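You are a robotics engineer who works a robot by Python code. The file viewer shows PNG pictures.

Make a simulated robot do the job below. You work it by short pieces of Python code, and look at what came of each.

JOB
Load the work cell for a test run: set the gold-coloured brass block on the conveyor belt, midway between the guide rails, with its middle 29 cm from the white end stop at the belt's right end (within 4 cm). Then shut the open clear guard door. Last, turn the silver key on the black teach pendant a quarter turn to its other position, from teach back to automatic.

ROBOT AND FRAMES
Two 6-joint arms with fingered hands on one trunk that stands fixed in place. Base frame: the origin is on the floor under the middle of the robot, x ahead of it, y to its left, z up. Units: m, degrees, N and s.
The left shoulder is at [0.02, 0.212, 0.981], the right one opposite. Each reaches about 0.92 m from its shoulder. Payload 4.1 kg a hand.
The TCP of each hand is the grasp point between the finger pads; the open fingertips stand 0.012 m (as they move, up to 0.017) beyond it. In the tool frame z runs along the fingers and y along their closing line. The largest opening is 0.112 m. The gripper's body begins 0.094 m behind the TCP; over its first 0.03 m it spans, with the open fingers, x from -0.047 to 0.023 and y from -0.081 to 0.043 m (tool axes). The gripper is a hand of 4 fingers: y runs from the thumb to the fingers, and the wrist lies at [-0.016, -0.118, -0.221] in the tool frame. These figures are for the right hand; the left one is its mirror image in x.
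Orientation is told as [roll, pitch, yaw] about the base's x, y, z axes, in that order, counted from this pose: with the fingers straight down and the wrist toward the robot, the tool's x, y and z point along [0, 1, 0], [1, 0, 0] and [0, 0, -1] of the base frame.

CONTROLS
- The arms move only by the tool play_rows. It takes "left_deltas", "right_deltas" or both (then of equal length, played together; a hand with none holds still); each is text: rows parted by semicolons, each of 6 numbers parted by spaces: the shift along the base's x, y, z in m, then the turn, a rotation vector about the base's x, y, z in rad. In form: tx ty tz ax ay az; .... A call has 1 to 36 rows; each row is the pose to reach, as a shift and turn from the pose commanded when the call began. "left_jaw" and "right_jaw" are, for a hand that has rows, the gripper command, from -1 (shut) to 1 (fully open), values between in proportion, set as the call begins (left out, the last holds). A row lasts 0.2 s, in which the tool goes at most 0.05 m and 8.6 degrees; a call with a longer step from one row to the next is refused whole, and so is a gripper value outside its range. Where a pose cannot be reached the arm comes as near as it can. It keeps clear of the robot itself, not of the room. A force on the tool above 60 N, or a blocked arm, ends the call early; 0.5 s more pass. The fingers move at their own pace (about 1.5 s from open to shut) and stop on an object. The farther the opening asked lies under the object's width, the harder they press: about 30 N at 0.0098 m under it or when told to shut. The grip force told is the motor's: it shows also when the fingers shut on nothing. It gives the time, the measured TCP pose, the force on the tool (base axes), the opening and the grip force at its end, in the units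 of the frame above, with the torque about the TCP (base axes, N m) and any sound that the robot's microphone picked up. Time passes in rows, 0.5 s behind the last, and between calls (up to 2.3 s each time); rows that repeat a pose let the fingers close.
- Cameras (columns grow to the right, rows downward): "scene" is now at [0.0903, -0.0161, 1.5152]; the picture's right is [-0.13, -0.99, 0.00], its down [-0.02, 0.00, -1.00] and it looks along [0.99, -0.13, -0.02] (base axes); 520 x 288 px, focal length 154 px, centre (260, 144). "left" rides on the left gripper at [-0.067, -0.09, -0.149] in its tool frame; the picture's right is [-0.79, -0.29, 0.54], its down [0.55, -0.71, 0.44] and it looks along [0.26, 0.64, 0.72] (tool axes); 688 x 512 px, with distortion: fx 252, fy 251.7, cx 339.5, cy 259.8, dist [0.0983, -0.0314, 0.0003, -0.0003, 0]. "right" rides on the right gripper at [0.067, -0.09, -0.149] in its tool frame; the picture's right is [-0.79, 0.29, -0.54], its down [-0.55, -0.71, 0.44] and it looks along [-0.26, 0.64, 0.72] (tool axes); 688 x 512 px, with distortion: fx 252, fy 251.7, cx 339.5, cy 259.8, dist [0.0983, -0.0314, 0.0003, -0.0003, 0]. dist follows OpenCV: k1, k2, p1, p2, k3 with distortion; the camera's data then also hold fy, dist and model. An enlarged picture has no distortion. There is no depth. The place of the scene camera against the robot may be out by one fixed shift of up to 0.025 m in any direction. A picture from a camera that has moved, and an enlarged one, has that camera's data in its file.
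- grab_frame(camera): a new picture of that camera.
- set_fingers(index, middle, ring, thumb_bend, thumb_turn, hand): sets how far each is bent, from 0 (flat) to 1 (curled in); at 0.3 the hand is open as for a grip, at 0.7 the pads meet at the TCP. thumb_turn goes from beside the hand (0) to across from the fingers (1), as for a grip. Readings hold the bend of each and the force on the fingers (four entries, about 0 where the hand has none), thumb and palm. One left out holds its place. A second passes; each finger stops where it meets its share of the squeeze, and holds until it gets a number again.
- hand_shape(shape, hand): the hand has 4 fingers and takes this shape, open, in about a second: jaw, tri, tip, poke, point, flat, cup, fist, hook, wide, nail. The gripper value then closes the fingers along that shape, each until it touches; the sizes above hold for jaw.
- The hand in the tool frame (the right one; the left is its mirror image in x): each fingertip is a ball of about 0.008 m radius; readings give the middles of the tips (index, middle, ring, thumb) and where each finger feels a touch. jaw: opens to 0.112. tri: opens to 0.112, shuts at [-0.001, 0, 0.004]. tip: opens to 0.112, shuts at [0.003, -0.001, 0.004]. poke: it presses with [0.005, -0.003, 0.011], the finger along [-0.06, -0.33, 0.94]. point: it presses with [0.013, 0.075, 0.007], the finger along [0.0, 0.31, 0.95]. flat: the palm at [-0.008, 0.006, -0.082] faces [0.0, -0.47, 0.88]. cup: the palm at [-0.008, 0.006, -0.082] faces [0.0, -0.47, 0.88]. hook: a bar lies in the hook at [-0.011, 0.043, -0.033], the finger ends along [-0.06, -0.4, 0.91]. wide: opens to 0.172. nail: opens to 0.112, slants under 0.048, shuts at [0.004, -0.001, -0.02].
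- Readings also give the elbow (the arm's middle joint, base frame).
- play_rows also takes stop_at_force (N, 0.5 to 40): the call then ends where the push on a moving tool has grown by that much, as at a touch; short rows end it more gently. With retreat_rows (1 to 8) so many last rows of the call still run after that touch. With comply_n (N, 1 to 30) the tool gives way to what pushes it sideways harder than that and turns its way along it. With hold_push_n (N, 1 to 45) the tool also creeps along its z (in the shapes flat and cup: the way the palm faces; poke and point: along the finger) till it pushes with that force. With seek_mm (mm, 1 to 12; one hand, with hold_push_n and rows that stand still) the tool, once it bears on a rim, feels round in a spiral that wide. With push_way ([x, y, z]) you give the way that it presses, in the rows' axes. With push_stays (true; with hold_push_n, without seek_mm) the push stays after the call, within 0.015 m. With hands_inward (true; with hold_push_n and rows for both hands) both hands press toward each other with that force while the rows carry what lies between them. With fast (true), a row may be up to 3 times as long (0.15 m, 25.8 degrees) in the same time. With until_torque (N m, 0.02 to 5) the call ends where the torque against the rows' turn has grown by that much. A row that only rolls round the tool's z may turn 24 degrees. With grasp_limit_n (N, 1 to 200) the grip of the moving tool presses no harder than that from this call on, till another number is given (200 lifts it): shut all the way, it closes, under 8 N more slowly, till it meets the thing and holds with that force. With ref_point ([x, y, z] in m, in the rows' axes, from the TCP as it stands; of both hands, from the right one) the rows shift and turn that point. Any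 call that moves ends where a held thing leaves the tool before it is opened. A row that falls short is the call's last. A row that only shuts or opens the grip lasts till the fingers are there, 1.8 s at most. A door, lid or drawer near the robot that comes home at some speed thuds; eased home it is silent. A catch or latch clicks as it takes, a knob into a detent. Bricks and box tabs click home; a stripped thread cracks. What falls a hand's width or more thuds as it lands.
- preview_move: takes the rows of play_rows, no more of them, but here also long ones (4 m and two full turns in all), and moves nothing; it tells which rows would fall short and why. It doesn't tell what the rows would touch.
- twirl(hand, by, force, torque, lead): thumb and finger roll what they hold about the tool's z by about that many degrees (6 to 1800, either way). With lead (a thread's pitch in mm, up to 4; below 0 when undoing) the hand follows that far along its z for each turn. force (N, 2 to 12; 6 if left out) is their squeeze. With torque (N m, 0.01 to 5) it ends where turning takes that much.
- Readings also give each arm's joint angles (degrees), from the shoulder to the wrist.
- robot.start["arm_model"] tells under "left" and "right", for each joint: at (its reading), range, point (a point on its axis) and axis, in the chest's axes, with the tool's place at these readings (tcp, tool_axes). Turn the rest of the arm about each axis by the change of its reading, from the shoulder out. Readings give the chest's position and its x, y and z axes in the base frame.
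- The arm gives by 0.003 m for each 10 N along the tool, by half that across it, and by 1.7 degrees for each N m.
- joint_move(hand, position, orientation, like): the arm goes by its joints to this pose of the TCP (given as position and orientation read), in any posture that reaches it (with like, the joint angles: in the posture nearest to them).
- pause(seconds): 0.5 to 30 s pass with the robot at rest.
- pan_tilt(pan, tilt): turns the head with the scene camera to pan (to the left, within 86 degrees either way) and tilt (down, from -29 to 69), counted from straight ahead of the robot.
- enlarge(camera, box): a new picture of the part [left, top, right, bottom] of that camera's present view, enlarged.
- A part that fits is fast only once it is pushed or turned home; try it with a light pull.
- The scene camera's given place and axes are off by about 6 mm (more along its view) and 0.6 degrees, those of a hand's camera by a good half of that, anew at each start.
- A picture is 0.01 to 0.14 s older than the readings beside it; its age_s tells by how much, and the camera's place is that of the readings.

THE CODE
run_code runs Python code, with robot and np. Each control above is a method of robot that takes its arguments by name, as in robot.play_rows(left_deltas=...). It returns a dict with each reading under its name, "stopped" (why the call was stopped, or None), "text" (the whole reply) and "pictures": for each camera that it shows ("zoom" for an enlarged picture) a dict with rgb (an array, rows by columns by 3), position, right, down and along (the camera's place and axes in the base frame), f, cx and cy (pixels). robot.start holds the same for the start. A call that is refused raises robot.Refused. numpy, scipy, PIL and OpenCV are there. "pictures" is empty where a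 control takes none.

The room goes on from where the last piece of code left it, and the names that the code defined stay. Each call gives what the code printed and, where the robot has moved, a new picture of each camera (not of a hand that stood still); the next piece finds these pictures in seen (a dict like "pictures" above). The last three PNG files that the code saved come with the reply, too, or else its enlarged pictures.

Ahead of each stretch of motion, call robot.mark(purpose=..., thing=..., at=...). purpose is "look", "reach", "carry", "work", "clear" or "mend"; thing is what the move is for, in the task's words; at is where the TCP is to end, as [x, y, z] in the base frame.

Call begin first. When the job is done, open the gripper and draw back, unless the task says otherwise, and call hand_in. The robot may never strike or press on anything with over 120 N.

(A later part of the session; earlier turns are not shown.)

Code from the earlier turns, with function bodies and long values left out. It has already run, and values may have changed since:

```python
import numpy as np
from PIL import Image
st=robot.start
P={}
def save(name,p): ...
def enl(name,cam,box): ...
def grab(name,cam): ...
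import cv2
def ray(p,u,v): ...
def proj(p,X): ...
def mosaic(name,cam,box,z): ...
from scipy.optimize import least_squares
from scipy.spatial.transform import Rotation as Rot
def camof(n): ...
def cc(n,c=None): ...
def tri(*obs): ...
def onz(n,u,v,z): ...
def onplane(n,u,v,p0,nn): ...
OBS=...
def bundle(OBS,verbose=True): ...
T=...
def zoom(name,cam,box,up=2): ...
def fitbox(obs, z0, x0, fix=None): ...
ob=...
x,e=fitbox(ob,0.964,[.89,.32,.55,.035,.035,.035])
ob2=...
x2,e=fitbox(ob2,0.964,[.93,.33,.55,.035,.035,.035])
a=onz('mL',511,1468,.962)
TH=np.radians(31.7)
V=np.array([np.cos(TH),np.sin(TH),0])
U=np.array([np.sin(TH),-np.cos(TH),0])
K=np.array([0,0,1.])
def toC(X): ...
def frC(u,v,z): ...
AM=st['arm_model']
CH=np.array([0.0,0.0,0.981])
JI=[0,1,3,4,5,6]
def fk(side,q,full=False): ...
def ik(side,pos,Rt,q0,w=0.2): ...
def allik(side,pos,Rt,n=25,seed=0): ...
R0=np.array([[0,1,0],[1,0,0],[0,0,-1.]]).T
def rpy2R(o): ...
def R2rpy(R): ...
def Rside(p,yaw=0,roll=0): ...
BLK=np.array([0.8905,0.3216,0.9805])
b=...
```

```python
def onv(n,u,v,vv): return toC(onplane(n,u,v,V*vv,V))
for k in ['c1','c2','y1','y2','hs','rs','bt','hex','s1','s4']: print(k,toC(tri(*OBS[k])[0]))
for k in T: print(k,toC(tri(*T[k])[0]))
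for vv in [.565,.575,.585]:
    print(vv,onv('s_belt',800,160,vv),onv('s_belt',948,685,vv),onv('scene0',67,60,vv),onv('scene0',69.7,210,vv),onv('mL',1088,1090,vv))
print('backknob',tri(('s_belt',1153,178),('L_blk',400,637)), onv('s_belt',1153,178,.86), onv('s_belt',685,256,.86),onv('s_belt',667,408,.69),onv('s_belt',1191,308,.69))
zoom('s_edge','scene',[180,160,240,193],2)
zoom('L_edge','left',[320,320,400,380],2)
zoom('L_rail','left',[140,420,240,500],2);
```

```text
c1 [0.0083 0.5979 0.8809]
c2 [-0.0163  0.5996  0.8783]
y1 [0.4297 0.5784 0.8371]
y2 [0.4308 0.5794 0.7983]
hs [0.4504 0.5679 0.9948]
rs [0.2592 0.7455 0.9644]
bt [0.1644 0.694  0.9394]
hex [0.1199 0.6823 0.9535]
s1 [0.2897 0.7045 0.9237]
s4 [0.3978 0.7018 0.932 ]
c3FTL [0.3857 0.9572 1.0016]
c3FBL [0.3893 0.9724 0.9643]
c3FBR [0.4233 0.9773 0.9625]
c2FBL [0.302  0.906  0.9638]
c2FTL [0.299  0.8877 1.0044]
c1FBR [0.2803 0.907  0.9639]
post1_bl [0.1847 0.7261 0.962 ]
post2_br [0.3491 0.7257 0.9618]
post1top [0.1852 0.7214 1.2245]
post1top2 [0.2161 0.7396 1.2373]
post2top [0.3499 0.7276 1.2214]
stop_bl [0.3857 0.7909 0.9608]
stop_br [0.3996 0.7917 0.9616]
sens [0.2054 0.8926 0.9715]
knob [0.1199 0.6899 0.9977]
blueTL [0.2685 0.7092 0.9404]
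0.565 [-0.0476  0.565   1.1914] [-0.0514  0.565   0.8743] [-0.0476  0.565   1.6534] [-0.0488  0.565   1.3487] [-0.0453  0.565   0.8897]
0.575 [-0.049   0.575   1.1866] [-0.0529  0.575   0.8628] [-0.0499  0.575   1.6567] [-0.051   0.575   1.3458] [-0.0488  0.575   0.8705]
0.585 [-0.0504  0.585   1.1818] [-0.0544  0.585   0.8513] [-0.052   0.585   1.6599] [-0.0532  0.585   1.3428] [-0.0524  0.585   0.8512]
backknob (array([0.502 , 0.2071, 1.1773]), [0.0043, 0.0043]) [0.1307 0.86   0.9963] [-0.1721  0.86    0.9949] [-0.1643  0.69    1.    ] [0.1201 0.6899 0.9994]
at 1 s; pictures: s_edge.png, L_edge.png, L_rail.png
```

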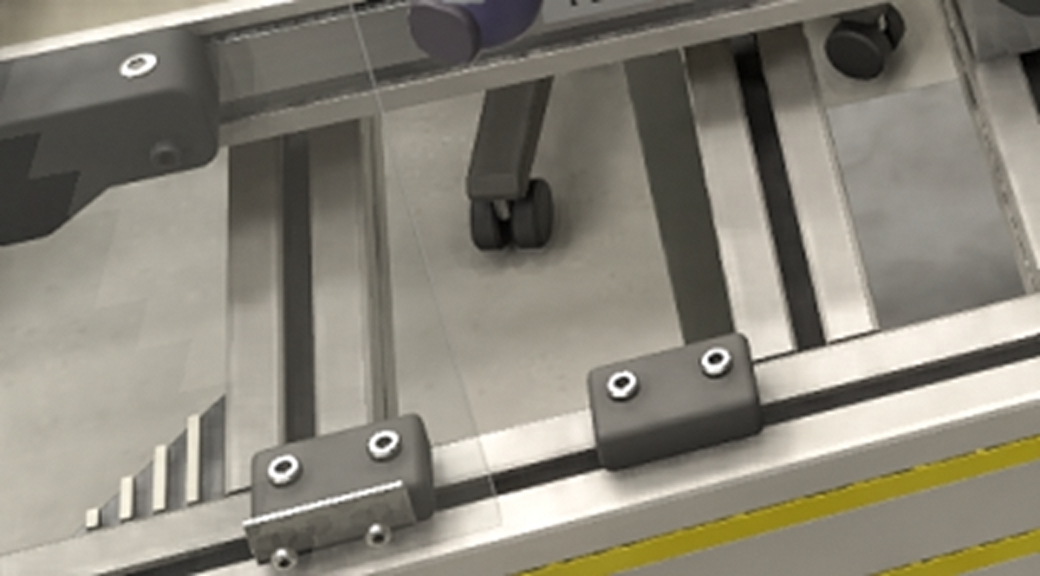

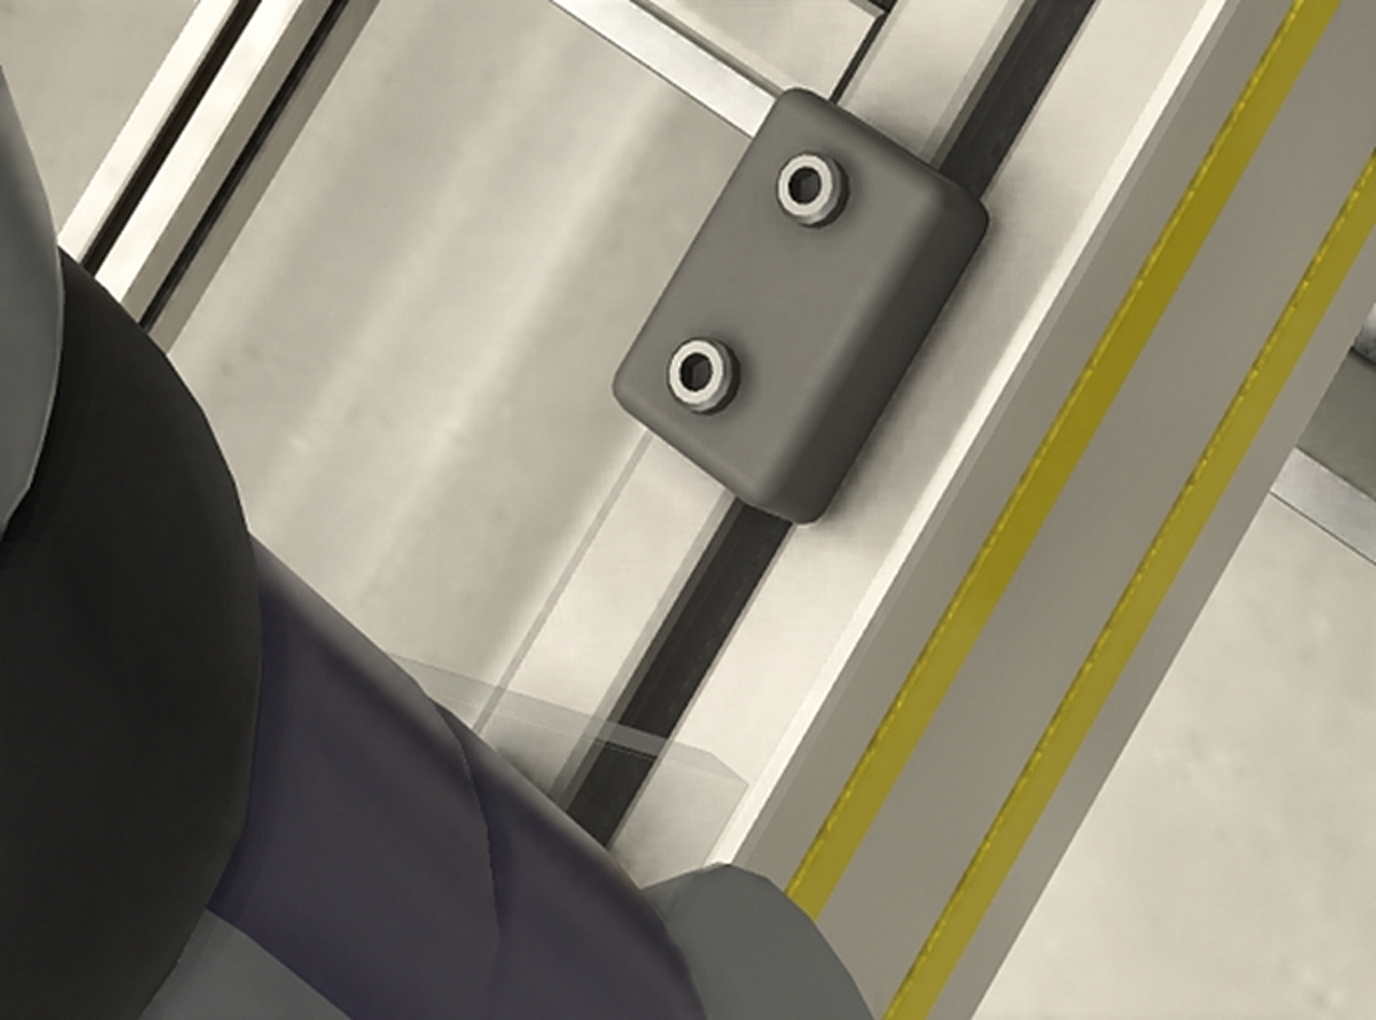

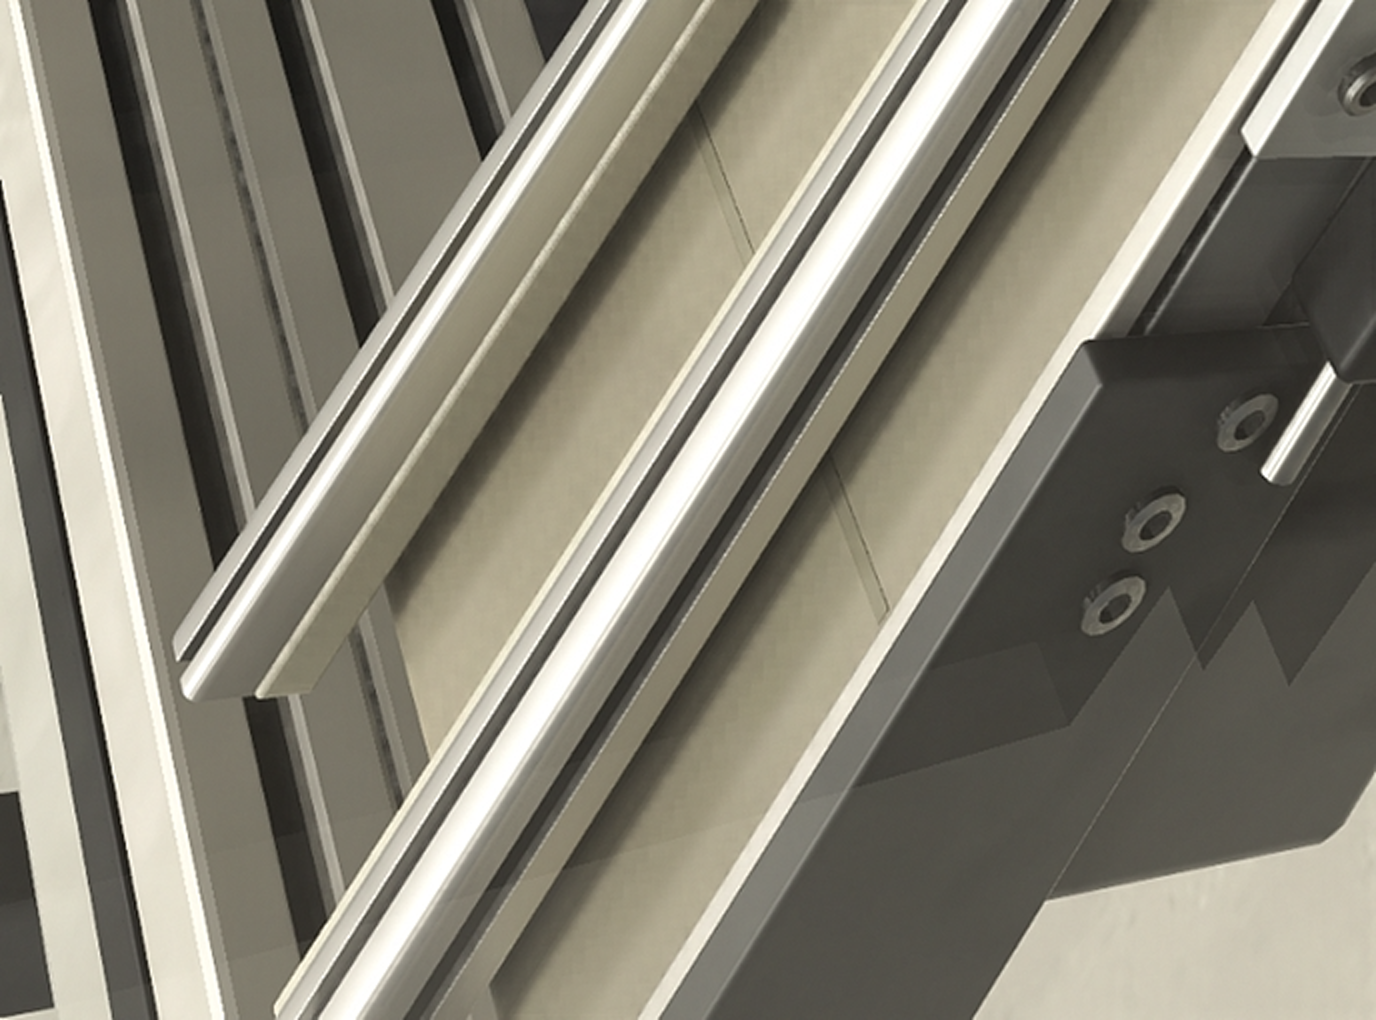

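```python
def onu(n,u,v,uu): return toC(onplane(n,u,v,U*uu,U))
print(toC(tri(('s_belt',158,434),('L_rail',184,694))[0]),toC(tri(('s_belt',166,451),('L_rail',258,696))[0]),toC(tri(('s_belt',322,539),('L_rail',884,615))[0]))
for nm,(a,b) in dict(backtop_far=(174,642),backtop_near=(187,697),guide_top=(258,696),guide_bot=(312,692),front_guide_top=(275,1008)).items():
    print(nm,onu('L_rail',a,b,-0.448))
print('beltedge',toC(onz('L_rail',884,615,.938)),toC(onz('L_rail',700,110,.938)))
def overlay(name,pts,lines=(),circ=(),out='ov.png',scale=1):
    p=cc(name); im=p['rgb'].copy()
    for X in pts:
        if (np.array(X)-p['position'])@p['along']>0.02:
            q=proj(p,X); cv2.circle(im,(int(q[0]),int(q[1])),4,(255,0,0),-1)
    for a,b in lines:
        S=np.linspace(a,b,40); S=S[(S-p['position'])@p['along']>0.02]
        if len(S)>1: cv2.polylines(im,[proj(p,S).astype(np.int32)],False,(0,255,0),1)
    for X,r in circ:
        d=np.array(X)-p['position']; D=np.linalg.norm(d)
        if D<=r: continue
        d/=D; a=np.cross(d,[0,0,1.]); a/=np.linalg.norm(a); b=np.cross(d,a)
        t=np.linspace(0,2*np.pi,50)[:,None]; rr=r*np.sqrt(1-(r/D)**2)
        S=X-d*r*r/D+rr*(np.cos(t)*a+np.sin(t)*b); S=S[(S-p['position'])@p['along']>0.02]
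        if len(S)>1: cv2.polylines(im,[proj(p,S).astype(np.int32)],False,(255,60,255),1)
    if scale!=1: im=cv2.resize(im,None,fx=scale,fy=scale,interpolation=cv2.INTER_CUBIC)
    Image.fromarray(im).save(out)
m=AM['left']; pts=[np.array(p)+CH for p in m['point']]; ax=[np.array(a) for a in m['axis']]
# closest approach of axes 5 and 6, 4 and 5
def close(p1,a1,p2,a2):
    t=np.linalg.lstsq(np.array([a1,-a2]).T,p2-p1,rcond=None)[0]; return p1+t[0]*a1,p2+t[1]*a2
c56=close(pts[4],ax[4],pts[5],ax[5]); c45=close(pts[3],ax[3],pts[4],ax[4]); print(c56,c45,np.linalg.norm(c56[0]-c56[1]),np.linalg.norm(c56[1]-pts[5]),np.linalg.norm(c45[0]-c45[1]),np.linalg.norm(c45[0]-pts[3]))
overlay('m1',pts[3:]+[c56[0]],[(pts[4],c56[0]),(pts[5]-.15*ax[5],pts[5]+.1*ax[5]),(pts[6]-.2*ax[6],pts[6]+.1*ax[6])],[(c56[0],.045),(pts[5],.045),(pts[6],.035)])
```

```text
[-0.4422  0.7999  0.9703] [-0.4437  0.7993  0.9587] [-0.3483  0.7071  0.9465]
backtop_far [-0.4479  0.8149  0.9652]
backtop_near [-0.4479  0.805   0.965 ]
guide_top [-0.448   0.8035  0.9547]
guide_bot [-0.448   0.8029  0.9466]
front_guide_top [-0.448   0.7528  0.9617]
beltedge [-0.3562  0.7148  0.938 ] [-0.3555  0.8111  0.938 ]
(array([0.2426, 0.1825, 1.3792]), array([0.2426, 0.1825, 1.3792])) (array([0.0148, 0.3437, 1.331 ]), array([0.0196, 0.3527, 1.3658])) 1.7001221158789384e-05 0.06252780758001586 0.036301609787691834 5.245660339155201e-05
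at 1 s; pictures: none, as the robot has not moved
```

View /workdir/runs/start0/ov.png

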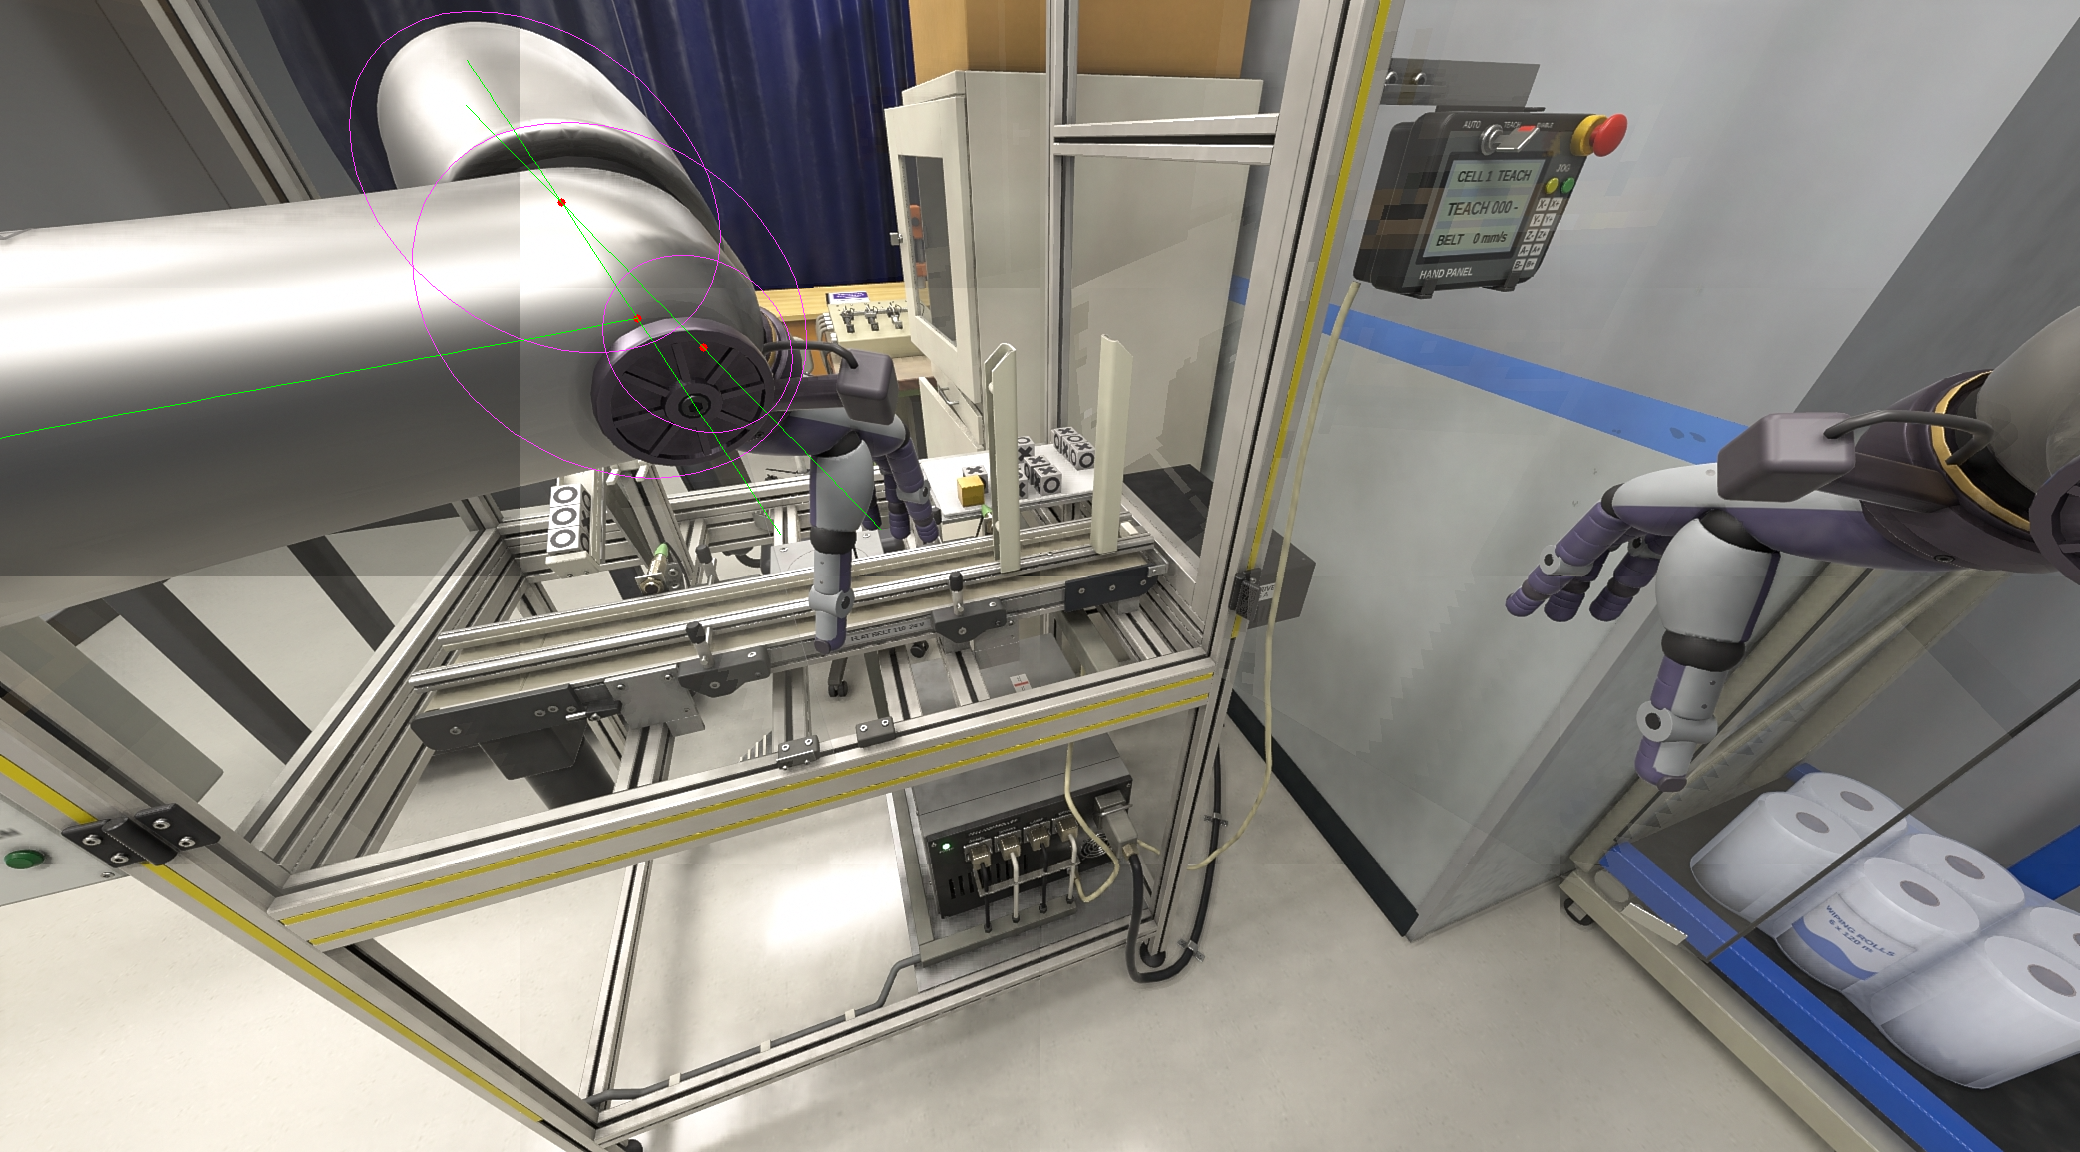

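```python
def seg(a,b,r0,r1=None,n=None):
    a=np.array(a,float);b=np.array(b,float); r1=r0 if r1 is None else r1
    n=n or max(2,int(np.linalg.norm(b-a)/(0.7*min(r0,r1)))+1)
    return [np.r_[a+(b-a)*t,r0+(r1-r0)*t] for t in np.linspace(0,1,n)]
def hand_sph(op=0.112,side='left',ring_op=None,mid_op=None):
    S=[];L=[]
    def add(l,s): S.extend(s); L.extend([l]*len(s))
    def fin(nm,xo,xs,xk,o,zt=.004):
        t=o/.112; tip=np.array([xs+(xo-xs)*t,.008+.0555*t,zt])
        kn=np.array([xk,.021,-.068]); mid=np.array([(xk+tip[0])/2,.030+.021*t,-.022-.006*t])
        add(nm,seg(kn,mid,.011,.0105)+seg(mid,tip,.0105,.008)[1:])
    fin('index',-.012,-.007,-.013,op); fin('middle',.011,.011,.011,op if mid_op is None else mid_op); fin('ring',.035,.029,.035,op if ring_op is None else ring_op,0.)
    t=op/.112; tip=np.array([0,-.009-.055*t,.003]); j=np.array([0,-.027-.029*t,-.014-.005*t]); j2=np.array([0,-.036-.009*t,-.05]); b=np.array([0,-.032,-.085])
    add('thumb',seg(tip,j,.009,.0115)+seg(j,j2,.0115,.013)[1:]+seg(j2,b,.015,.02))
    for x in [-.006,.012,.03]: add('palm',seg([x,.012,-.075],[x*.6+.005,-.045,-.125],.017,.024))
    add('base',seg([.0166,-.058,-.141],[.0166,-.076,-.1655],.033,.036))
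    cam=np.array([-.067,-.09,-.149]); al=np.array([.26,.64,.72])
    add('cam',[np.r_[cam-.012*al,.023]]+seg(cam-.012*al,[-.02,-.085,-.17],.013))
    S=np.array(S)
    if side=='right': S[:,0]*=-1
    return S,L
def arm_local(side):
    m=AM[side]; p=[np.array(x) for x in m['point']]; a=[np.array(x) for x in m['axis']]
    c56=close(p[4],a[4],p[5],a[5])[0]; e=close(p[3],a[3],p[4],a[4])[1]
    d7=(p[6]-p[5])/np.linalg.norm(p[6]-p[5]); d6=(p[5]-c56)/np.linalg.norm(p[5]-c56)
    return [(1,'upper',np.array(seg(p[1],p[3],.06,.055))),(3,'elbow',np.array(seg(p[3],e,.055,.05)+seg(e,p[4],.05,.045))),(4,'fore',np.array(seg(p[4],c56,.043,.04)+seg(c56-.008*d6,c56+.02*d6,.04))),(5,'wrist',np.array(seg(p[5]-.012*d7,p[6],.039,.037)))]
AL={s:arm_local(s) for s in ['left','right']}
def body(side,q,H):
    pos,Rt,fr=fk(side,q,True); S=[];L=[]
    for i,nm,s in AL[side]:
        R,t=fr[i]; S.append(np.c_[s[:,:3]@R.T+t,s[:,3]]); L+= [nm]*len(s)
    S.append(np.c_[H[0][:,:3]@Rt.T+pos,H[0][:,3]]); L+=H[1]
    return np.vstack(S),L
SL,_=body('left',AM['left']['at'],hand_sph()); SR,_=body('right',AM['right']['at'],hand_sph(side='right'))
circ=[(s[:3],s[3]) for s in np.vstack([SL[12:],SR[12:]])]
overlay('m1',[],[],circ,'ov1.png')
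im=Image.open('ov1.png'); w=Image.new('RGB',(1900,1200)); w.paste(im.crop((560,260,1000,700)).resize((880,880),Image.LANCZOS),(0,0)); w.paste(im.crop((1480,300,2080,820)).resize((1020,884),Image.LANCZOS),(880,0)); w.crop((0,0,1900,884)).save('ov2.png')
```

```text
at 1 s; pictures: ov2.png
```

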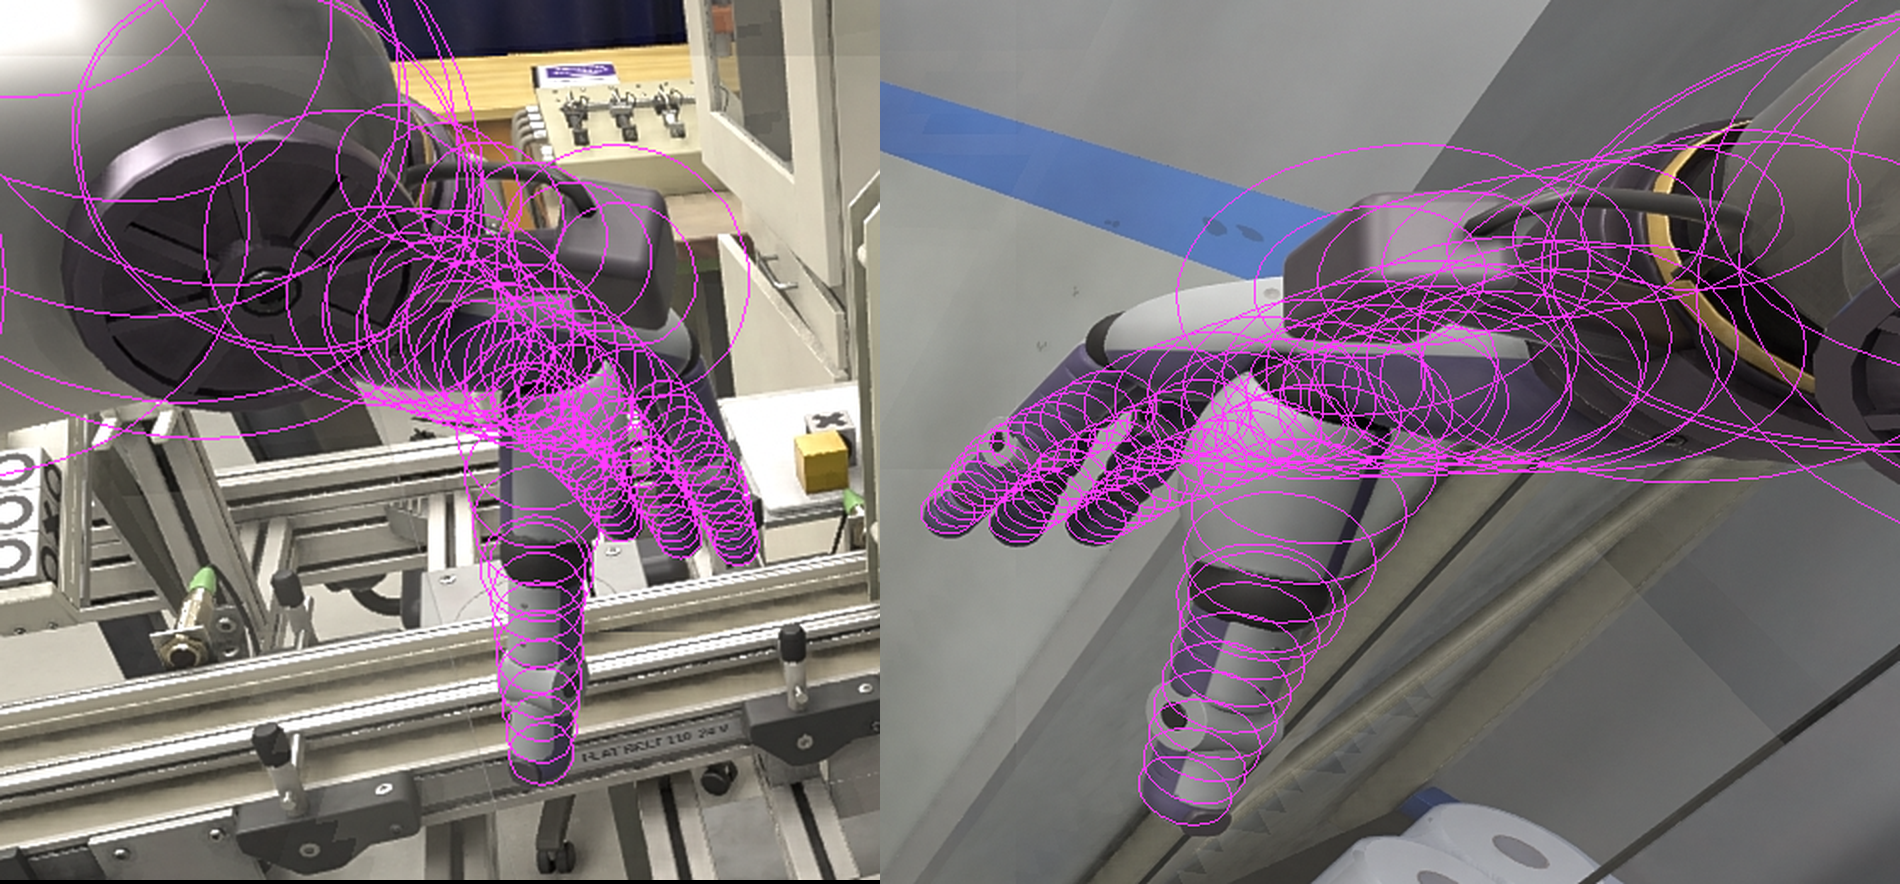

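```python
print('knuckle',(tri(('m1',1612,499),('mR',1232,628))[0]-st['right_position'])[[1,0,2]]*[1,1,-1])
def twolink(Kn,tip,l1,l2,sgn):
    d=tip[1:]-Kn[1:]; D=np.linalg.norm(d); d=d/D; D=min(D,l1+l2-1e-5)
    a=(l1*l1-l2*l2+D*D)/(2*D); h=np.sqrt(max(l1*l1-a*a,0)); n=np.array([d[1],-d[0]])*sgn
    yz=Kn[1:]+a*d+h*n; return np.r_[(Kn[0]+tip[0])/2,yz]
def hand_sph(op=0.112,side='left',ring_op=None,mid_op=None):
    S=[];L=[]
    def add(l,s): S.extend(s); L.extend([l]*len(s))
    def fin(nm,xo,xs,xk,o,zt=.004):
        t=o/.112; tip=np.array([xs+(xo-xs)*t,.008+.0555*t,zt+.016*t*(1-t)])
        kn=np.array([xk,.028,-.088]); mid=np.array([(xk+tip[0])/2,.031+.020*t,-.032-.004*t])
        add(nm,seg(kn,mid,.012,.0105)+seg(mid,tip,.0105,.008)[1:])
    fin('index',-.012,-.007,-.012,op); fin('middle',.011,.011,.011,op if mid_op is None else mid_op); fin('ring',.035,.029,.035,op if ring_op is None else ring_op,0.)
    t=op/.112; tip=np.array([0,-.009-.055*t,.003+.016*t*(1-t)]); j=np.array([0,-.025-.031*t,-.014-.005*t]); j2=np.array([0,-.033-.012*t,-.055]); b=np.array([0,-.03,-.09])
    add('thumb',seg(tip,j,.009,.0115)+seg(j,j2,.0115,.013)[1:]+seg(j2,b,.014,.018))
    for x in [-.007,.012,.031]: add('palm',seg([x,.02,-.095],[x*.7+.004,-.04,-.135],.017,.021))
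    add('base',seg([.0166,-.058,-.141],[.0166,-.076,-.1655],.031,.035))
    cam=np.array([-.067,-.09,-.149]); al=np.array([.26,.64,.72])
    add('cam',[np.r_[cam-.010*al,.019]]+seg(cam-.012*al,[-.02,-.085,-.17],.011))
    S=np.array(S)
    if side=='right': S[:,0]*=-1
    return S,L
BOX={'ldoor':(-.55,-.05,.570,.580,.87,1.95),'sill':(-.55,.43,.578,.62,.77,.863),'catch':(-.1,.02,.58,.612,.86,.882),
'post1':(.184,.218,.72,.762,.96,1.24),'post2':(.315,.351,.72,.762,.96,1.24),'frail':(-.45,.42,.733,.752,.945,.965),'brail':(-.45,.42,.803,.82,.945,.965),
'belt':(-.45,.4,.70,.85,.89,.939),'brk':(.09,.185,.675,.71,.9,.94),'plate':(.145,.425,.895,1.09,.95,.964),'sensor':(.192,.219,.83,.862,.94,.987),'sensor2':(.198,.212,.86,.893,.963,.979),
'xcube':(.194,.228,.944,.978,.964,.998),'cubes':(.246,.34,.9,1.0,.964,.998),'rpost':(.43,.475,.578,.623,0,1.95),'lhandle':(-.135,-.095,.52,.57,1.48,1.68)}
CYL={'fknob':(.12,.69,.0085,1.001),'bknob':(.129,.862,.0085,1.0)}
def clear(S,L,skip=(),top=3):
    C=np.c_[S[:,:3]@U,S[:,:3]@V,S[:,2]]; out=[]
    for k,b in BOX.items():
        if k in skip: continue
        lo=np.array(b[0::2]);hi=np.array(b[1::2]); q=np.maximum(lo-C,C-hi)
        d=np.linalg.norm(np.maximum(q,0),axis=1)+np.minimum(q.max(1),0)-S[:,3]; i=d.argmin(); out.append((round(float(d[i]),4),k,L[i]))
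    for k,(u,v,r,z) in CYL.items():
        if k in skip: continue
        q=np.c_[np.hypot(C[:,0]-u,C[:,1]-v)-r,C[:,2]-z]
        d=np.linalg.norm(np.maximum(q,0),axis=1)+np.minimum(q.max(1),0)-S[:,3]; i=d.argmin(); out.append((round(float(d[i]),4),k,L[i]))
    return sorted(out)[:top]
def Rg(p,a=0,b=0,yaw=0):
    return Rot.from_rotvec(K*np.radians(yaw)).as_matrix()@Rside(p)@Rot.from_euler('XZ',[a,b],degrees=True).as_matrix()
H=hand_sph(.045)
seeds=[[0,66,0,29,6,12,-104],[2,62,0,48,-49,-4,-50],[11,70,0,20,-156,-26,61],[0,50,0,60,120,-20,-160]]
def sols(side,pos,R,seeds):
    o=[]
    for s in seeds:
        q,e=ik(side,pos,R,s)
        if e<7e-4 and not any(np.abs(q-x).max()<3 for x in o): o.append(q)
    return o
import time;t0=time.time()
for a in [-15,0,15]:
  for b in [-25,0,25]:
    for p in [20,28,36,44]:
        R=Rg(p,a,b); pos=BLK+[0,0,.004]-R[:,2]*.007
        for q in sols('left',pos,R,seeds):
            print(a,b,p,q.round(0),clear(*body('left',q,H)))
print(time.time()-t0)
```

```text
knuckle [ 0.0174  0.0304 -0.0862]
-15 -25 20 [  12.   65.    0.   27.   86.   27. -161.] [(-0.0457, 'ldoor', 'elbow'), (-0.0223, 'belt', 'cam'), (-0.0084, 'bknob', 'thumb')]
-15 -25 20 [  8.  62.   0.  56. -47. -33. -34.] [(-0.0223, 'belt', 'cam'), (-0.0196, 'ldoor', 'elbow'), (-0.0084, 'bknob', 'thumb')]
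-15 -25 28 [   9.   66.    0.   22.   62.   25. -131.] [(-0.0325, 'ldoor', 'elbow'), (-0.019, 'frail', 'cam'), (-0.0082, 'bknob', 'thumb')]
-15 -25 28 [  8.  61.   0.  54. -57. -26. -18.] [(-0.0237, 'ldoor', 'elbow'), (-0.019, 'frail', 'cam'), (-0.0082, 'bknob', 'thumb')]
-15 -25 36 [ 10.  62.   0.  47. -80. -22.  10.] [(-0.0357, 'ldoor', 'elbow'), (-0.0033, 'plate', 'thumb'), (-0.0032, 'bknob', 'thumb')]
-15 -25 36 [  14.   81.    0.    3. -129.  -34.   64.] [(-0.0421, 'ldoor', 'elbow'), (-0.0033, 'plate', 'thumb'), (-0.0032, 'bknob', 'thumb')]
-15 0 20 [ 12.  63.   0.  47. -93. -27. -11.] [(-0.0433, 'ldoor', 'elbow'), (-0.0076, 'bknob', 'thumb'), (-0.0019, 'sensor', 'index')]
-15 0 20 [  15.   81.    0.    3. -129.  -40.   32.] [(-0.0459, 'ldoor', 'elbow'), (-0.0076, 'bknob', 'thumb'), (-0.0052, 'frail', 'fore')]
0 -25 20 [  0.  61.   0.  51.  -3. -20. -76.] [(-0.0168, 'frail', 'cam'), (-0.0152, 'belt', 'cam'), (-0.0008, 'plate', 'thumb')]
0 0 20 [  -0.   63.    0.   35.    6.    9. -104.] [(-0.0091, 'frail', 'cam'), (0.002, 'sensor', 'index'), (0.0037, 'plate', 'index')]
0 0 20 [  1.  61.   0.  49. -38.  -3. -62.] [(-0.0091, 'frail', 'cam'), (0.002, 'sensor', 'index'), (0.0037, 'plate', 'index')]
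0 0 28 [  10.   70.    0.   19. -157.  -26.   61.] [(-0.0337, 'ldoor', 'elbow'), (0.0038, 'xcube', 'middle'), (0.0041, 'plate', 'index')]
15 -25 20 [  -2.   67.    0.   30.   67.  -17. -148.] [(-0.0187, 'post1', 'wrist'), (-0.0149, 'frail', 'cam'), (-0.012, 'belt', 'cam')]
15 -25 20 [   6.   65.    0.   50. -162.   26.   81.] [(-0.0288, 'fknob', 'fore'), (-0.0187, 'post1', 'wrist'), (-0.0149, 'frail', 'cam')]
15 -25 28 [   4.   64.    0.   48. -141.   19.   64.] [(-0.0238, 'fknob', 'fore'), (-0.0187, 'post1', 'wrist'), (-0.0074, 'frail', 'cam')]
15 -25 36 [ -4.  78.   0.  12. -56.  25. -19.] [(-0.0183, 'post1', 'wrist'), (-0.007, 'xcube', 'middle'), (-0.0023, 'cubes', 'index')]
15 -25 36 [ -0.  67.   0.  39. -95.  17.  22.] [(-0.0183, 'post1', 'wrist'), (-0.007, 'xcube', 'middle'), (-0.0023, 'cubes', 'index')]
15 0 20 [   3.   64.    0.   48. -121.   13.   22.] [(-0.0201, 'fknob', 'fore'), (-0.0185, 'post1', 'wrist'), (-0.005, 'cubes', 'index')]
5.466210603713989
at 1 s; pictures: none, as the robot has not moved
```

```python
from scipy.optimize import minimize
BK=list(BOX); BLO=np.array([BOX[k][0::2] for k in BK]); BHI=np.array([BOX[k][1::2] for k in BK])
def dists(S):
    C=np.c_[S[:,:3]@U,S[:,:3]@V,S[:,2]]
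    q=np.maximum(BLO[:,None]-C[None],C[None]-BHI[:,None])
    d=np.linalg.norm(np.maximum(q,0),axis=2)+np.minimum(q.max(2),0)-S[:,3]
    o=[d]
    for k,(u,v,r,z) in CYL.items():
        q=np.c_[np.hypot(C[:,0]-u,C[:,1]-v)-r,C[:,2]-z]
        o.append((np.linalg.norm(np.maximum(q,0),axis=1)+np.minimum(q.max(1),0)-S[:,3])[None])
    return np.vstack(o)
def wantclr(L):
    w={'upper':.03,'elbow':.025,'fore':.02,'wrist':.018,'base':.015,'cam':.012,'palm':.01,'thumb':.005,'index':.003,'middle':.003,'ring':.003}
    return np.array([w[l] for l in L])
def R2pab(R):
    M=np.array([U,V,K])@R
    y=M[:,1]; z=M[:,2]
    return 'y',y.round(2),'z',z.round(2),'pitch',round(np.degrees(np.arcsin(-z[2])),1)
def optpose(side,tgt,nrm,q0,H,wang=0.02,extra=None):
    m=AM[side]; lo=np.array([m['range'][i][0] for i in JI])+3.; hi=np.array([m['range'][i][1] for i in JI])-3.; lo[2]=12
    W=None
    def full(x): q=np.zeros(7); q[JI]=x; return q
    def res(x):
        nonlocal W
        q=full(x); p,R=fk(side,q); S,L=body(side,q,H)
        if W is None: W=wantclr(L)
        viol=np.maximum(W[None]-dists(S),0)
        r=[3*(p+R[:,2]*.007-tgt),wang*(R[:,1]-nrm),viol.max(1)]
        if extra: r.append(extra(q,p,R))
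        return np.concatenate(r)
    s=least_squares(res,np.clip(np.array(q0,float)[JI],lo+.1,hi-.1),bounds=(lo,hi),max_nfev=60,x_scale=10.)
    return full(s.x),s.cost
rng=np.random.default_rng(1); t0=time.time()
res=[]
for nrm in [U,-U,V]:
    for i in range(14):
        q0=[5,65,0,35,rng.uniform(-160,160),rng.uniform(-50,50),rng.uniform(-170,170)]
        q,c=optpose('left',BLK+[0,0,.004],nrm,q0,H)
        if not any(np.abs(q-r[1]).max()<4 for r in res): res.append((c,q,nrm))
for c,q,nrm in sorted(res,key=lambda r:r[0])[:10]:
    p,R=fk('left',q); print(round(np.sqrt(2*c),4),q.round(0),(p+R[:,2]*.007-BLK).round(3),*R2pab(R),clear(*body('left',q,H),top=4))
print(time.time()-t0)
```

```text
0.0019 [ -0.  71.   0.  13.   1.  28. -93.] [-0.    -0.     0.004] y [1.   0.02 0.04] z [ 0.01  0.89 -0.46] pitch 27.6 [(0.0032, 'xcube', 'middle'), (0.0055, 'cubes', 'index'), (0.0055, 'plate', 'index'), (0.0092, 'bknob', 'thumb')]
0.0042 [ -1.  64.   0.  38. -34.   9. -58.] [-0.001 -0.     0.004] y [0.99 0.1  0.02] z [-0.08  0.89 -0.45] pitch 26.6 [(0.0011, 'xcube', 'middle'), (0.0021, 'cubes', 'index'), (0.0048, 'plate', 'index'), (0.0098, 'frail', 'cam')]
0.0043 [  1.  62.   0.  45. -57.   4. -36.] [-0.    -0.     0.004] y [0.99 0.1  0.02] z [-0.08  0.89 -0.45] pitch 26.7 [(0.0011, 'xcube', 'middle'), (0.0021, 'cubes', 'index'), (0.005, 'plate', 'index'), (0.0095, 'frail', 'cam')]
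0.0043 [ -1.  64.   0.  38. -31.  10. -64.] [-0.    -0.     0.004] y [ 1.    0.08 -0.03] z [-0.08  0.9  -0.42] pitch 25.1 [(0.002, 'xcube', 'middle'), (0.0029, 'cubes', 'index'), (0.0034, 'plate', 'index'), (0.0094, 'frail', 'cam')]
0.0145 [  1.  66.   0.  34. -61.  24. 101.] [0.    0.001 0.005] y [-0.41  0.9   0.13] z [ 0.63  0.38 -0.68] pitch 42.5 [(-0.003, 'plate', 'ring'), (-0.0022, 'sensor2', 'thumb'), (-0.0018, 'xcube', 'index'), (0.011, 'post1', 'cam')]
0.0218 [ -0.  66.   0.  38. -77.  31. 127.] [-0.001  0.     0.006] y [-0.59  0.8   0.06] z [ 0.59  0.49 -0.64] pitch 40.0 [(-0.0058, 'plate', 'ring'), (0.0006, 'sensor2', 'thumb'), (0.0046, 'xcube', 'index'), (0.012, 'post1', 'cam')]
0.0229 [  1.  64.   0.  37. -39.   5.  -5.] [-0.     0.     0.005] y [0.69 0.48 0.54] z [ 0.13  0.65 -0.75] pitch 48.6 [(-0.0039, 'plate', 'thumb'), (-0.0004, 'xcube', 'middle'), (0.009, 'post1', 'cam'), (0.0119, 'bknob', 'thumb')]
0.0229 [  1.  65.   0.  33. -28.   8. -15.] [-0.     0.     0.005] y [0.69 0.48 0.54] z [ 0.13  0.65 -0.75] pitch 48.6 [(-0.0039, 'plate', 'thumb'), (-0.0004, 'xcube', 'middle'), (0.009, 'post1', 'cam'), (0.0118, 'bknob', 'thumb')]
0.023 [  1.  65.   0.  35. -32.   7. -12.] [-0.     0.     0.005] y [0.69 0.48 0.54] z [ 0.13  0.65 -0.75] pitch 48.4 [(-0.0038, 'plate', 'thumb'), (-0.0003, 'xcube', 'middle'), (0.0092, 'post1', 'cam'), (0.0118, 'bknob', 'thumb')]
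0.025 [  2.  66.   0.  31. -32.  25. 111.] [ 0.    -0.     0.003] y [-0.51  0.76 -0.4 ] z [ 0.85  0.39 -0.35] pitch 20.2 [(-0.0105, 'plate', 'ring'), (0.0051, 'xcube', 'index'), (0.0094, 'bknob', 'thumb'), (0.0106, 'sensor2', 'thumb')]
7.220693588256836
at 1 s; pictures: none, as the robot has not moved
```

```python
t0=time.time()
H=hand_sph(.040)
for ut in [0.075,0.095,0.115]:
  res=[]
  for nrm in [U,-U]:
    for i in range(10):
        q0=[rng.uniform(-30,30),rng.uniform(20,80),0,70,rng.uniform(-160,160),rng.uniform(-70,70),rng.uniform(-170,170)]
        q,c=optpose('left',frC(ut,.7775,.9565+.005),nrm,q0,H,wang=.01,extra=lambda q,p,R:[.015*(R[2,2]+np.sin(np.radians(27))),.03*R[2,1]])
        if not any(np.abs(q-r[1]).max()<4 for r in res): res.append((c,q,nrm))
  print(ut)
  for c,q,nrm in sorted(res,key=lambda r:r[0])[:4]:
    p,R=fk('left',q); print(round(np.sqrt(2*c),4),q.round(0),toC(p+R[:,2]*.007).round(3),*R2pab(R),clear(*body('left',q,H),top=4))
print(time.time()-t0)
```

```text
0.075
0.007 [ -0.  34.   0.  88. -54.  17. -22.] [0.075 0.777 0.962] y [ 0.96  0.24 -0.13] z [-0.25  0.58 -0.78] pitch 50.9 [(0.0021, 'brail', 'middle'), (0.0026, 'frail', 'index'), (0.005, 'belt', 'index'), (0.0187, 'ldoor', 'fore')]
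0.0124 [ -2.  40.   0.  69. 108. -35. 169.] [0.075 0.777 0.962] y [ 0.84  0.5  -0.22] z [-0.52  0.63 -0.57] pitch 35.1 [(-0.0029, 'brail', 'middle'), (-0.0001, 'frail', 'thumb'), (0.002, 'belt', 'index'), (0.0079, 'fknob', 'palm')]
0.0128 [  -1.   36.    0.   80.   83.  -25. -155.] [0.075 0.778 0.963] y [0.86 0.5  0.05] z [-0.37  0.7  -0.61] pitch 37.9 [(-0.0052, 'frail', 'thumb'), (0.0011, 'brail', 'middle'), (0.0075, 'fknob', 'palm'), (0.0099, 'belt', 'index')]
0.013 [ -2.  41.   0.  66. 108. -58. -46.] [0.075 0.778 0.963] y [-0.86  0.5  -0.02] z [ 0.32  0.51 -0.8 ] pitch 53.1 [(-0.0043, 'frail', 'ring'), (-0.0027, 'brail', 'index'), (-0.001, 'belt', 'ring'), (0.0193, 'ldoor', 'fore')]
0.095
0.0059 [  0.  35.   0.  91. -63.  11. -13.] [0.095 0.778 0.962] y [ 0.98  0.2  -0.09] z [-0.19  0.62 -0.76] pitch 49.8 [(0.002, 'frail', 'index'), (0.0031, 'brail', 'middle'), (0.0061, 'belt', 'index'), (0.0196, 'ldoor', 'fore')]
0.0114 [  -2.   37.    0.   78.   84.  -24. -161.] [0.095 0.777 0.963] y [0.9  0.43 0.  ] z [-0.35  0.74 -0.58] pitch 35.3 [(-0.0041, 'frail', 'thumb'), (0.0019, 'brail', 'middle'), (0.0024, 'fknob', 'thumb'), (0.0083, 'belt', 'index')]
0.0124 [ -7.  45.   0.  71. -63.  62. 136.] [0.095 0.777 0.962] y [-0.86  0.5  -0.13] z [ 0.32  0.31 -0.9 ] pitch 63.9 [(-0.0034, 'brail', 'index'), (-0.001, 'frail', 'ring'), (0.0012, 'belt', 'ring'), (0.011, 'post1', 'cam')]
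0.0128 [ -4.  44.   0.  61. 110. -60. -47.] [0.095 0.778 0.963] y [-0.87  0.5  -0.02] z [ 0.31  0.51 -0.8 ] pitch 53.6 [(-0.0042, 'frail', 'ring'), (-0.0026, 'brail', 'index'), (-0.0008, 'belt', 'ring'), (0.0187, 'post1', 'cam')]
0.115
0.0051 [ -1.  36.   0.  82. -18.  12. -57.] [0.115 0.778 0.962] y [0.99 0.11 0.01] z [-0.06  0.62 -0.78] pitch 51.2 [(0.0021, 'frail', 'index'), (0.0058, 'brail', 'middle'), (0.0088, 'belt', 'index'), (0.0171, 'post1', 'index')]
0.0052 [ -1.  36.   0.  86. -39.  10. -37.] [0.115 0.778 0.962] y [ 0.99  0.14 -0.02] z [-0.11  0.62 -0.77] pitch 50.8 [(0.0019, 'frail', 'index'), (0.0048, 'brail', 'middle'), (0.0079, 'belt', 'index'), (0.0155, 'post1', 'index')]
0.0054 [ -2.  37.   0.  81. -28.  15. -47.] [0.115 0.778 0.962] y [ 0.99  0.14 -0.03] z [-0.11  0.6  -0.79] pitch 52.3 [(0.0024, 'frail', 'index'), (0.0046, 'brail', 'middle'), (0.0078, 'belt', 'index'), (0.0154, 'post1', 'index')]
0.0153 [ -5.  42.   0.  70.  98. -53. -32.] [0.115 0.778 0.963] y [-0.83  0.55 -0.01] z [ 0.4   0.59 -0.7 ] pitch 44.6 [(-0.0061, 'frail', 'ring'), (-0.0038, 'belt', 'ring'), (-0.0022, 'brail', 'index'), (0.0071, 'fknob', 'thumb')]
10.61648416519165
at 1 s; pictures: none, as the robot has not moved
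```

```python
CMD={'left':[np.array(st['left_position']),rpy2R(st['left_orientation'])],'right':[np.array(st['right_position']),rpy2R(st['right_orientation'])]}
LAST=dict(st)
def rows_of(side,poses):
    p0,Rr=CMD[side]
    return '; '.join(' '.join('%.5f'%x for x in np.r_[p-p0,Rot.from_matrix(R@Rr.T).as_rotvec()]) for p,R in poses)
def steps(side,poses):
    pp=[tuple(CMD[side])]+list(poses)
    return np.array([[np.linalg.norm(b[0]-a[0]),np.degrees(Rot.from_matrix(b[1]@a[1].T).magnitude())] for a,b in zip(pp,pp[1:])])
def resample(dense,dp=.04,da=7.,ease=True,n=None):
    s=np.r_[0,np.cumsum([max(np.linalg.norm(b[0]-a[0])/dp,np.degrees(Rot.from_matrix(b[1]@a[1].T).magnitude())/da,1e-9) for a,b in zip(dense,dense[1:])])]
    n=n or int(np.ceil(s[-1]))+(2 if ease else 0)
    w=np.ones(n)
    if ease and n>=4: w[0]=.55; w[-1]=.35; w[-2]=.7
    t=np.cumsum(w)/w.sum()*s[-1]
    from scipy.spatial.transform import Slerp
    sl=Slerp(s,Rot.from_matrix(np.array([d[1] for d in dense]))); X=np.array([d[0] for d in dense])
    return [(np.array([np.interp(x,s,X[:,i]) for i in range(3)]),sl(min(x,s[-1])).as_matrix()) for x in t]
def lin(a,b,n=20):
    rv=Rot.from_matrix(b[1]@a[1].T).as_rotvec()
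    return [(a[0]+(b[0]-a[0])*t,Rot.from_rotvec(rv*t).as_matrix()@a[1]) for t in np.linspace(0,1,n)]
def spline(ways,n=120):
    from scipy.interpolate import PchipInterpolator,CubicSpline
    from scipy.spatial.transform import RotationSpline
    s=np.r_[0,np.cumsum([max(np.linalg.norm(b[0]-a[0])/.04,np.degrees(Rot.from_matrix(b[1]@a[1].T).magnitude())/7) for a,b in zip(ways,ways[1:])])]
    f=PchipInterpolator(s,np.array([w[0] for w in ways])); g=RotationSpline(s,Rot.from_matrix(np.array([w[1] for w in ways])))
    return [(f(t),g(t).as_matrix()) for t in np.linspace(0,s[-1],n)]
def sim(side,poses,H,q=None,show=True,skip=(),top=2):
    q=np.array(LAST[side+'_joint angles']) if q is None else q
    for i,(p,R) in enumerate(poses):
        q,e=ik(side,p,R,q)
        if show: print(i,toC(p).round(3),q[JI].round(0),round(e,4),clear(*body(side,q,H),skip=skip,top=top))
    return q
H=hand_sph(.046)
for p in [22,24,26]:
    R=Rg(p); print(p,[ (q.round(0),clear(*body('left',q,H),top=4)) for q in sols('left',BLK+[0,0,.006]-R[:,2]*.007,R,seeds[:2])])
RG=Rg(25); PG=BLK+[0,0,.006]-RG[:,2]*.007
PRE=(PG-V*.055+K*.045-U*.004,Rg(28))
qs=np.array(st['left_joint angles']); 
q1,e=ik('left',*PRE,[0,55,0,50,-10,15,-80]); print(q1,e)
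dense=[fk('left',qs+(q1-qs)*t) for t in np.linspace(0,1,60)]
path=resample(dense); sim('left',path,H); print(steps('left',path).max(0))
```

```text
22 [(array([  -0.,   64.,    0.,   32.,    2.,   13., -100.]), [(-0.0009, 'frail', 'cam'), (0.0044, 'xcube', 'middle'), (0.0052, 'sensor', 'index'), (0.0056, 'cubes', 'index')]), (array([  2.,  60.,   0.,  50., -56.,  -3., -43.]), [(-0.0009, 'frail', 'cam'), (0.0044, 'xcube', 'middle'), (0.0052, 'sensor', 'index'), (0.0056, 'cubes', 'index')])]
24 [(array([ -0.,  66.,   0.,  27.,   1.,  18., -97.]), [(0.0041, 'xcube', 'middle'), (0.0053, 'frail', 'cam'), (0.0056, 'cubes', 'index'), (0.0059, 'plate', 'index')]), (array([  5.,  61.,   0.,  51., -83.,  -5., -15.]), [(-0.0004, 'ldoor', 'elbow'), (0.0013, 'fknob', 'fore'), (0.0041, 'xcube', 'middle'), (0.0053, 'frail', 'cam')])]
26 [(array([ -0.,  70.,   0.,  17.,   0.,  26., -95.]), [(0.0038, 'xcube', 'middle'), (0.0055, 'cubes', 'index'), (0.006, 'plate', 'index'), (0.009, 'sensor', 'index')]), (array([   9.,   64.,    0.,   38., -138.,  -14.,   40.]), [(-0.0339, 'ldoor', 'elbow'), (0.0038, 'xcube', 'middle'), (0.0055, 'cubes', 'index'), (0.006, 'plate', 'index')])]
[ -3.0661  48.7484   0.      61.4225 -36.0951   4.3269 -56.8277] 6.57357885331174e-05
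0 [0.04  0.46  1.183] [-35.  -4. 104. -40.  61.  38.] 0.0 [(0.0924, 'ldoor', 'ring'), (0.1417, 'lhandle', 'wrist')]
1 [0.064 0.487 1.182] [-32.  -0. 101. -40.  57.  31.] 0.0 [(0.1014, 'ldoor', 'palm'), (0.1314, 'lhandle', 'wrist')]
2 [0.087 0.515 1.178] [-30.   4.  97. -39.  52.  23.] 0.0 [(0.1049, 'ldoor', 'wrist'), (0.1257, 'lhandle', 'wrist')]
3 [0.108 0.545 1.172] [-27.   8.  94. -39.  48.  15.] 0.0 [(0.097, 'ldoor', 'wrist'), (0.1258, 'lhandle', 'wrist')]
4 [0.126 0.576 1.165] [-25.  13.  91. -39.  43.   8.] 0.0 [(0.0921, 'ldoor', 'wrist'), (0.1029, 'post1', 'ring')]
5 [0.143 0.608 1.156] [-22.  17.  87. -38.  39.   1.] 0.0 [(0.0685, 'post1', 'ring'), (0.0851, 'ldoor', 'wrist')]
6 [0.158 0.64  1.146] [-20.  21.  84. -38.  35.  -6.] 0.0 [(0.0337, 'post1', 'ring'), (0.0773, 'ldoor', 'wrist')]
7 [0.17  0.673 1.134] [-18.  24.  81. -38.  30. -13.] 0.0 [(0.0014, 'post1', 'ring'), (0.0738, 'ldoor', 'wrist')]
8 [0.18  0.706 1.12 ] [-15.  28.  78. -38.  26. -20.] 0.0 [(-0.0253, 'post1', 'ring'), (0.0744, 'ldoor', 'wrist')]
9 [0.187 0.739 1.105] [-13.  32.  75. -37.  22. -28.] 0.0 [(-0.0167, 'post1', 'ring'), (0.0759, 'post2', 'index')]
10 [0.192 0.772 1.089] [-10.  36.  71. -37.  18. -35.] 0.0 [(-0.0263, 'post1', 'palm'), (0.0713, 'post2', 'index')]
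11 [0.194 0.804 1.072] [ -8.  41.  68. -37.  13. -42.] 0.0 [(-0.0337, 'post1', 'palm'), (0.0614, 'ldoor', 'fore')]
12 [0.194 0.835 1.054] [ -6.  45.  65. -36.   9. -49.] 0.0 [(-0.031, 'post1', 'palm'), (0.0488, 'sensor', 'index')]
13 [0.192 0.856 1.041] [ -4.  47.  63. -36.   6. -54.] 0.0 [(-0.0211, 'post1', 'palm'), (0.0345, 'bknob', 'thumb')]
14 [0.19  0.865 1.034] [ -3.  49.  61. -36.   4. -57.] 0.0 [(-0.0153, 'post1', 'palm'), (0.0283, 'sensor', 'index')]
[0.037  6.4671]
at 1 s; pictures: none, as the robot has not moved
```

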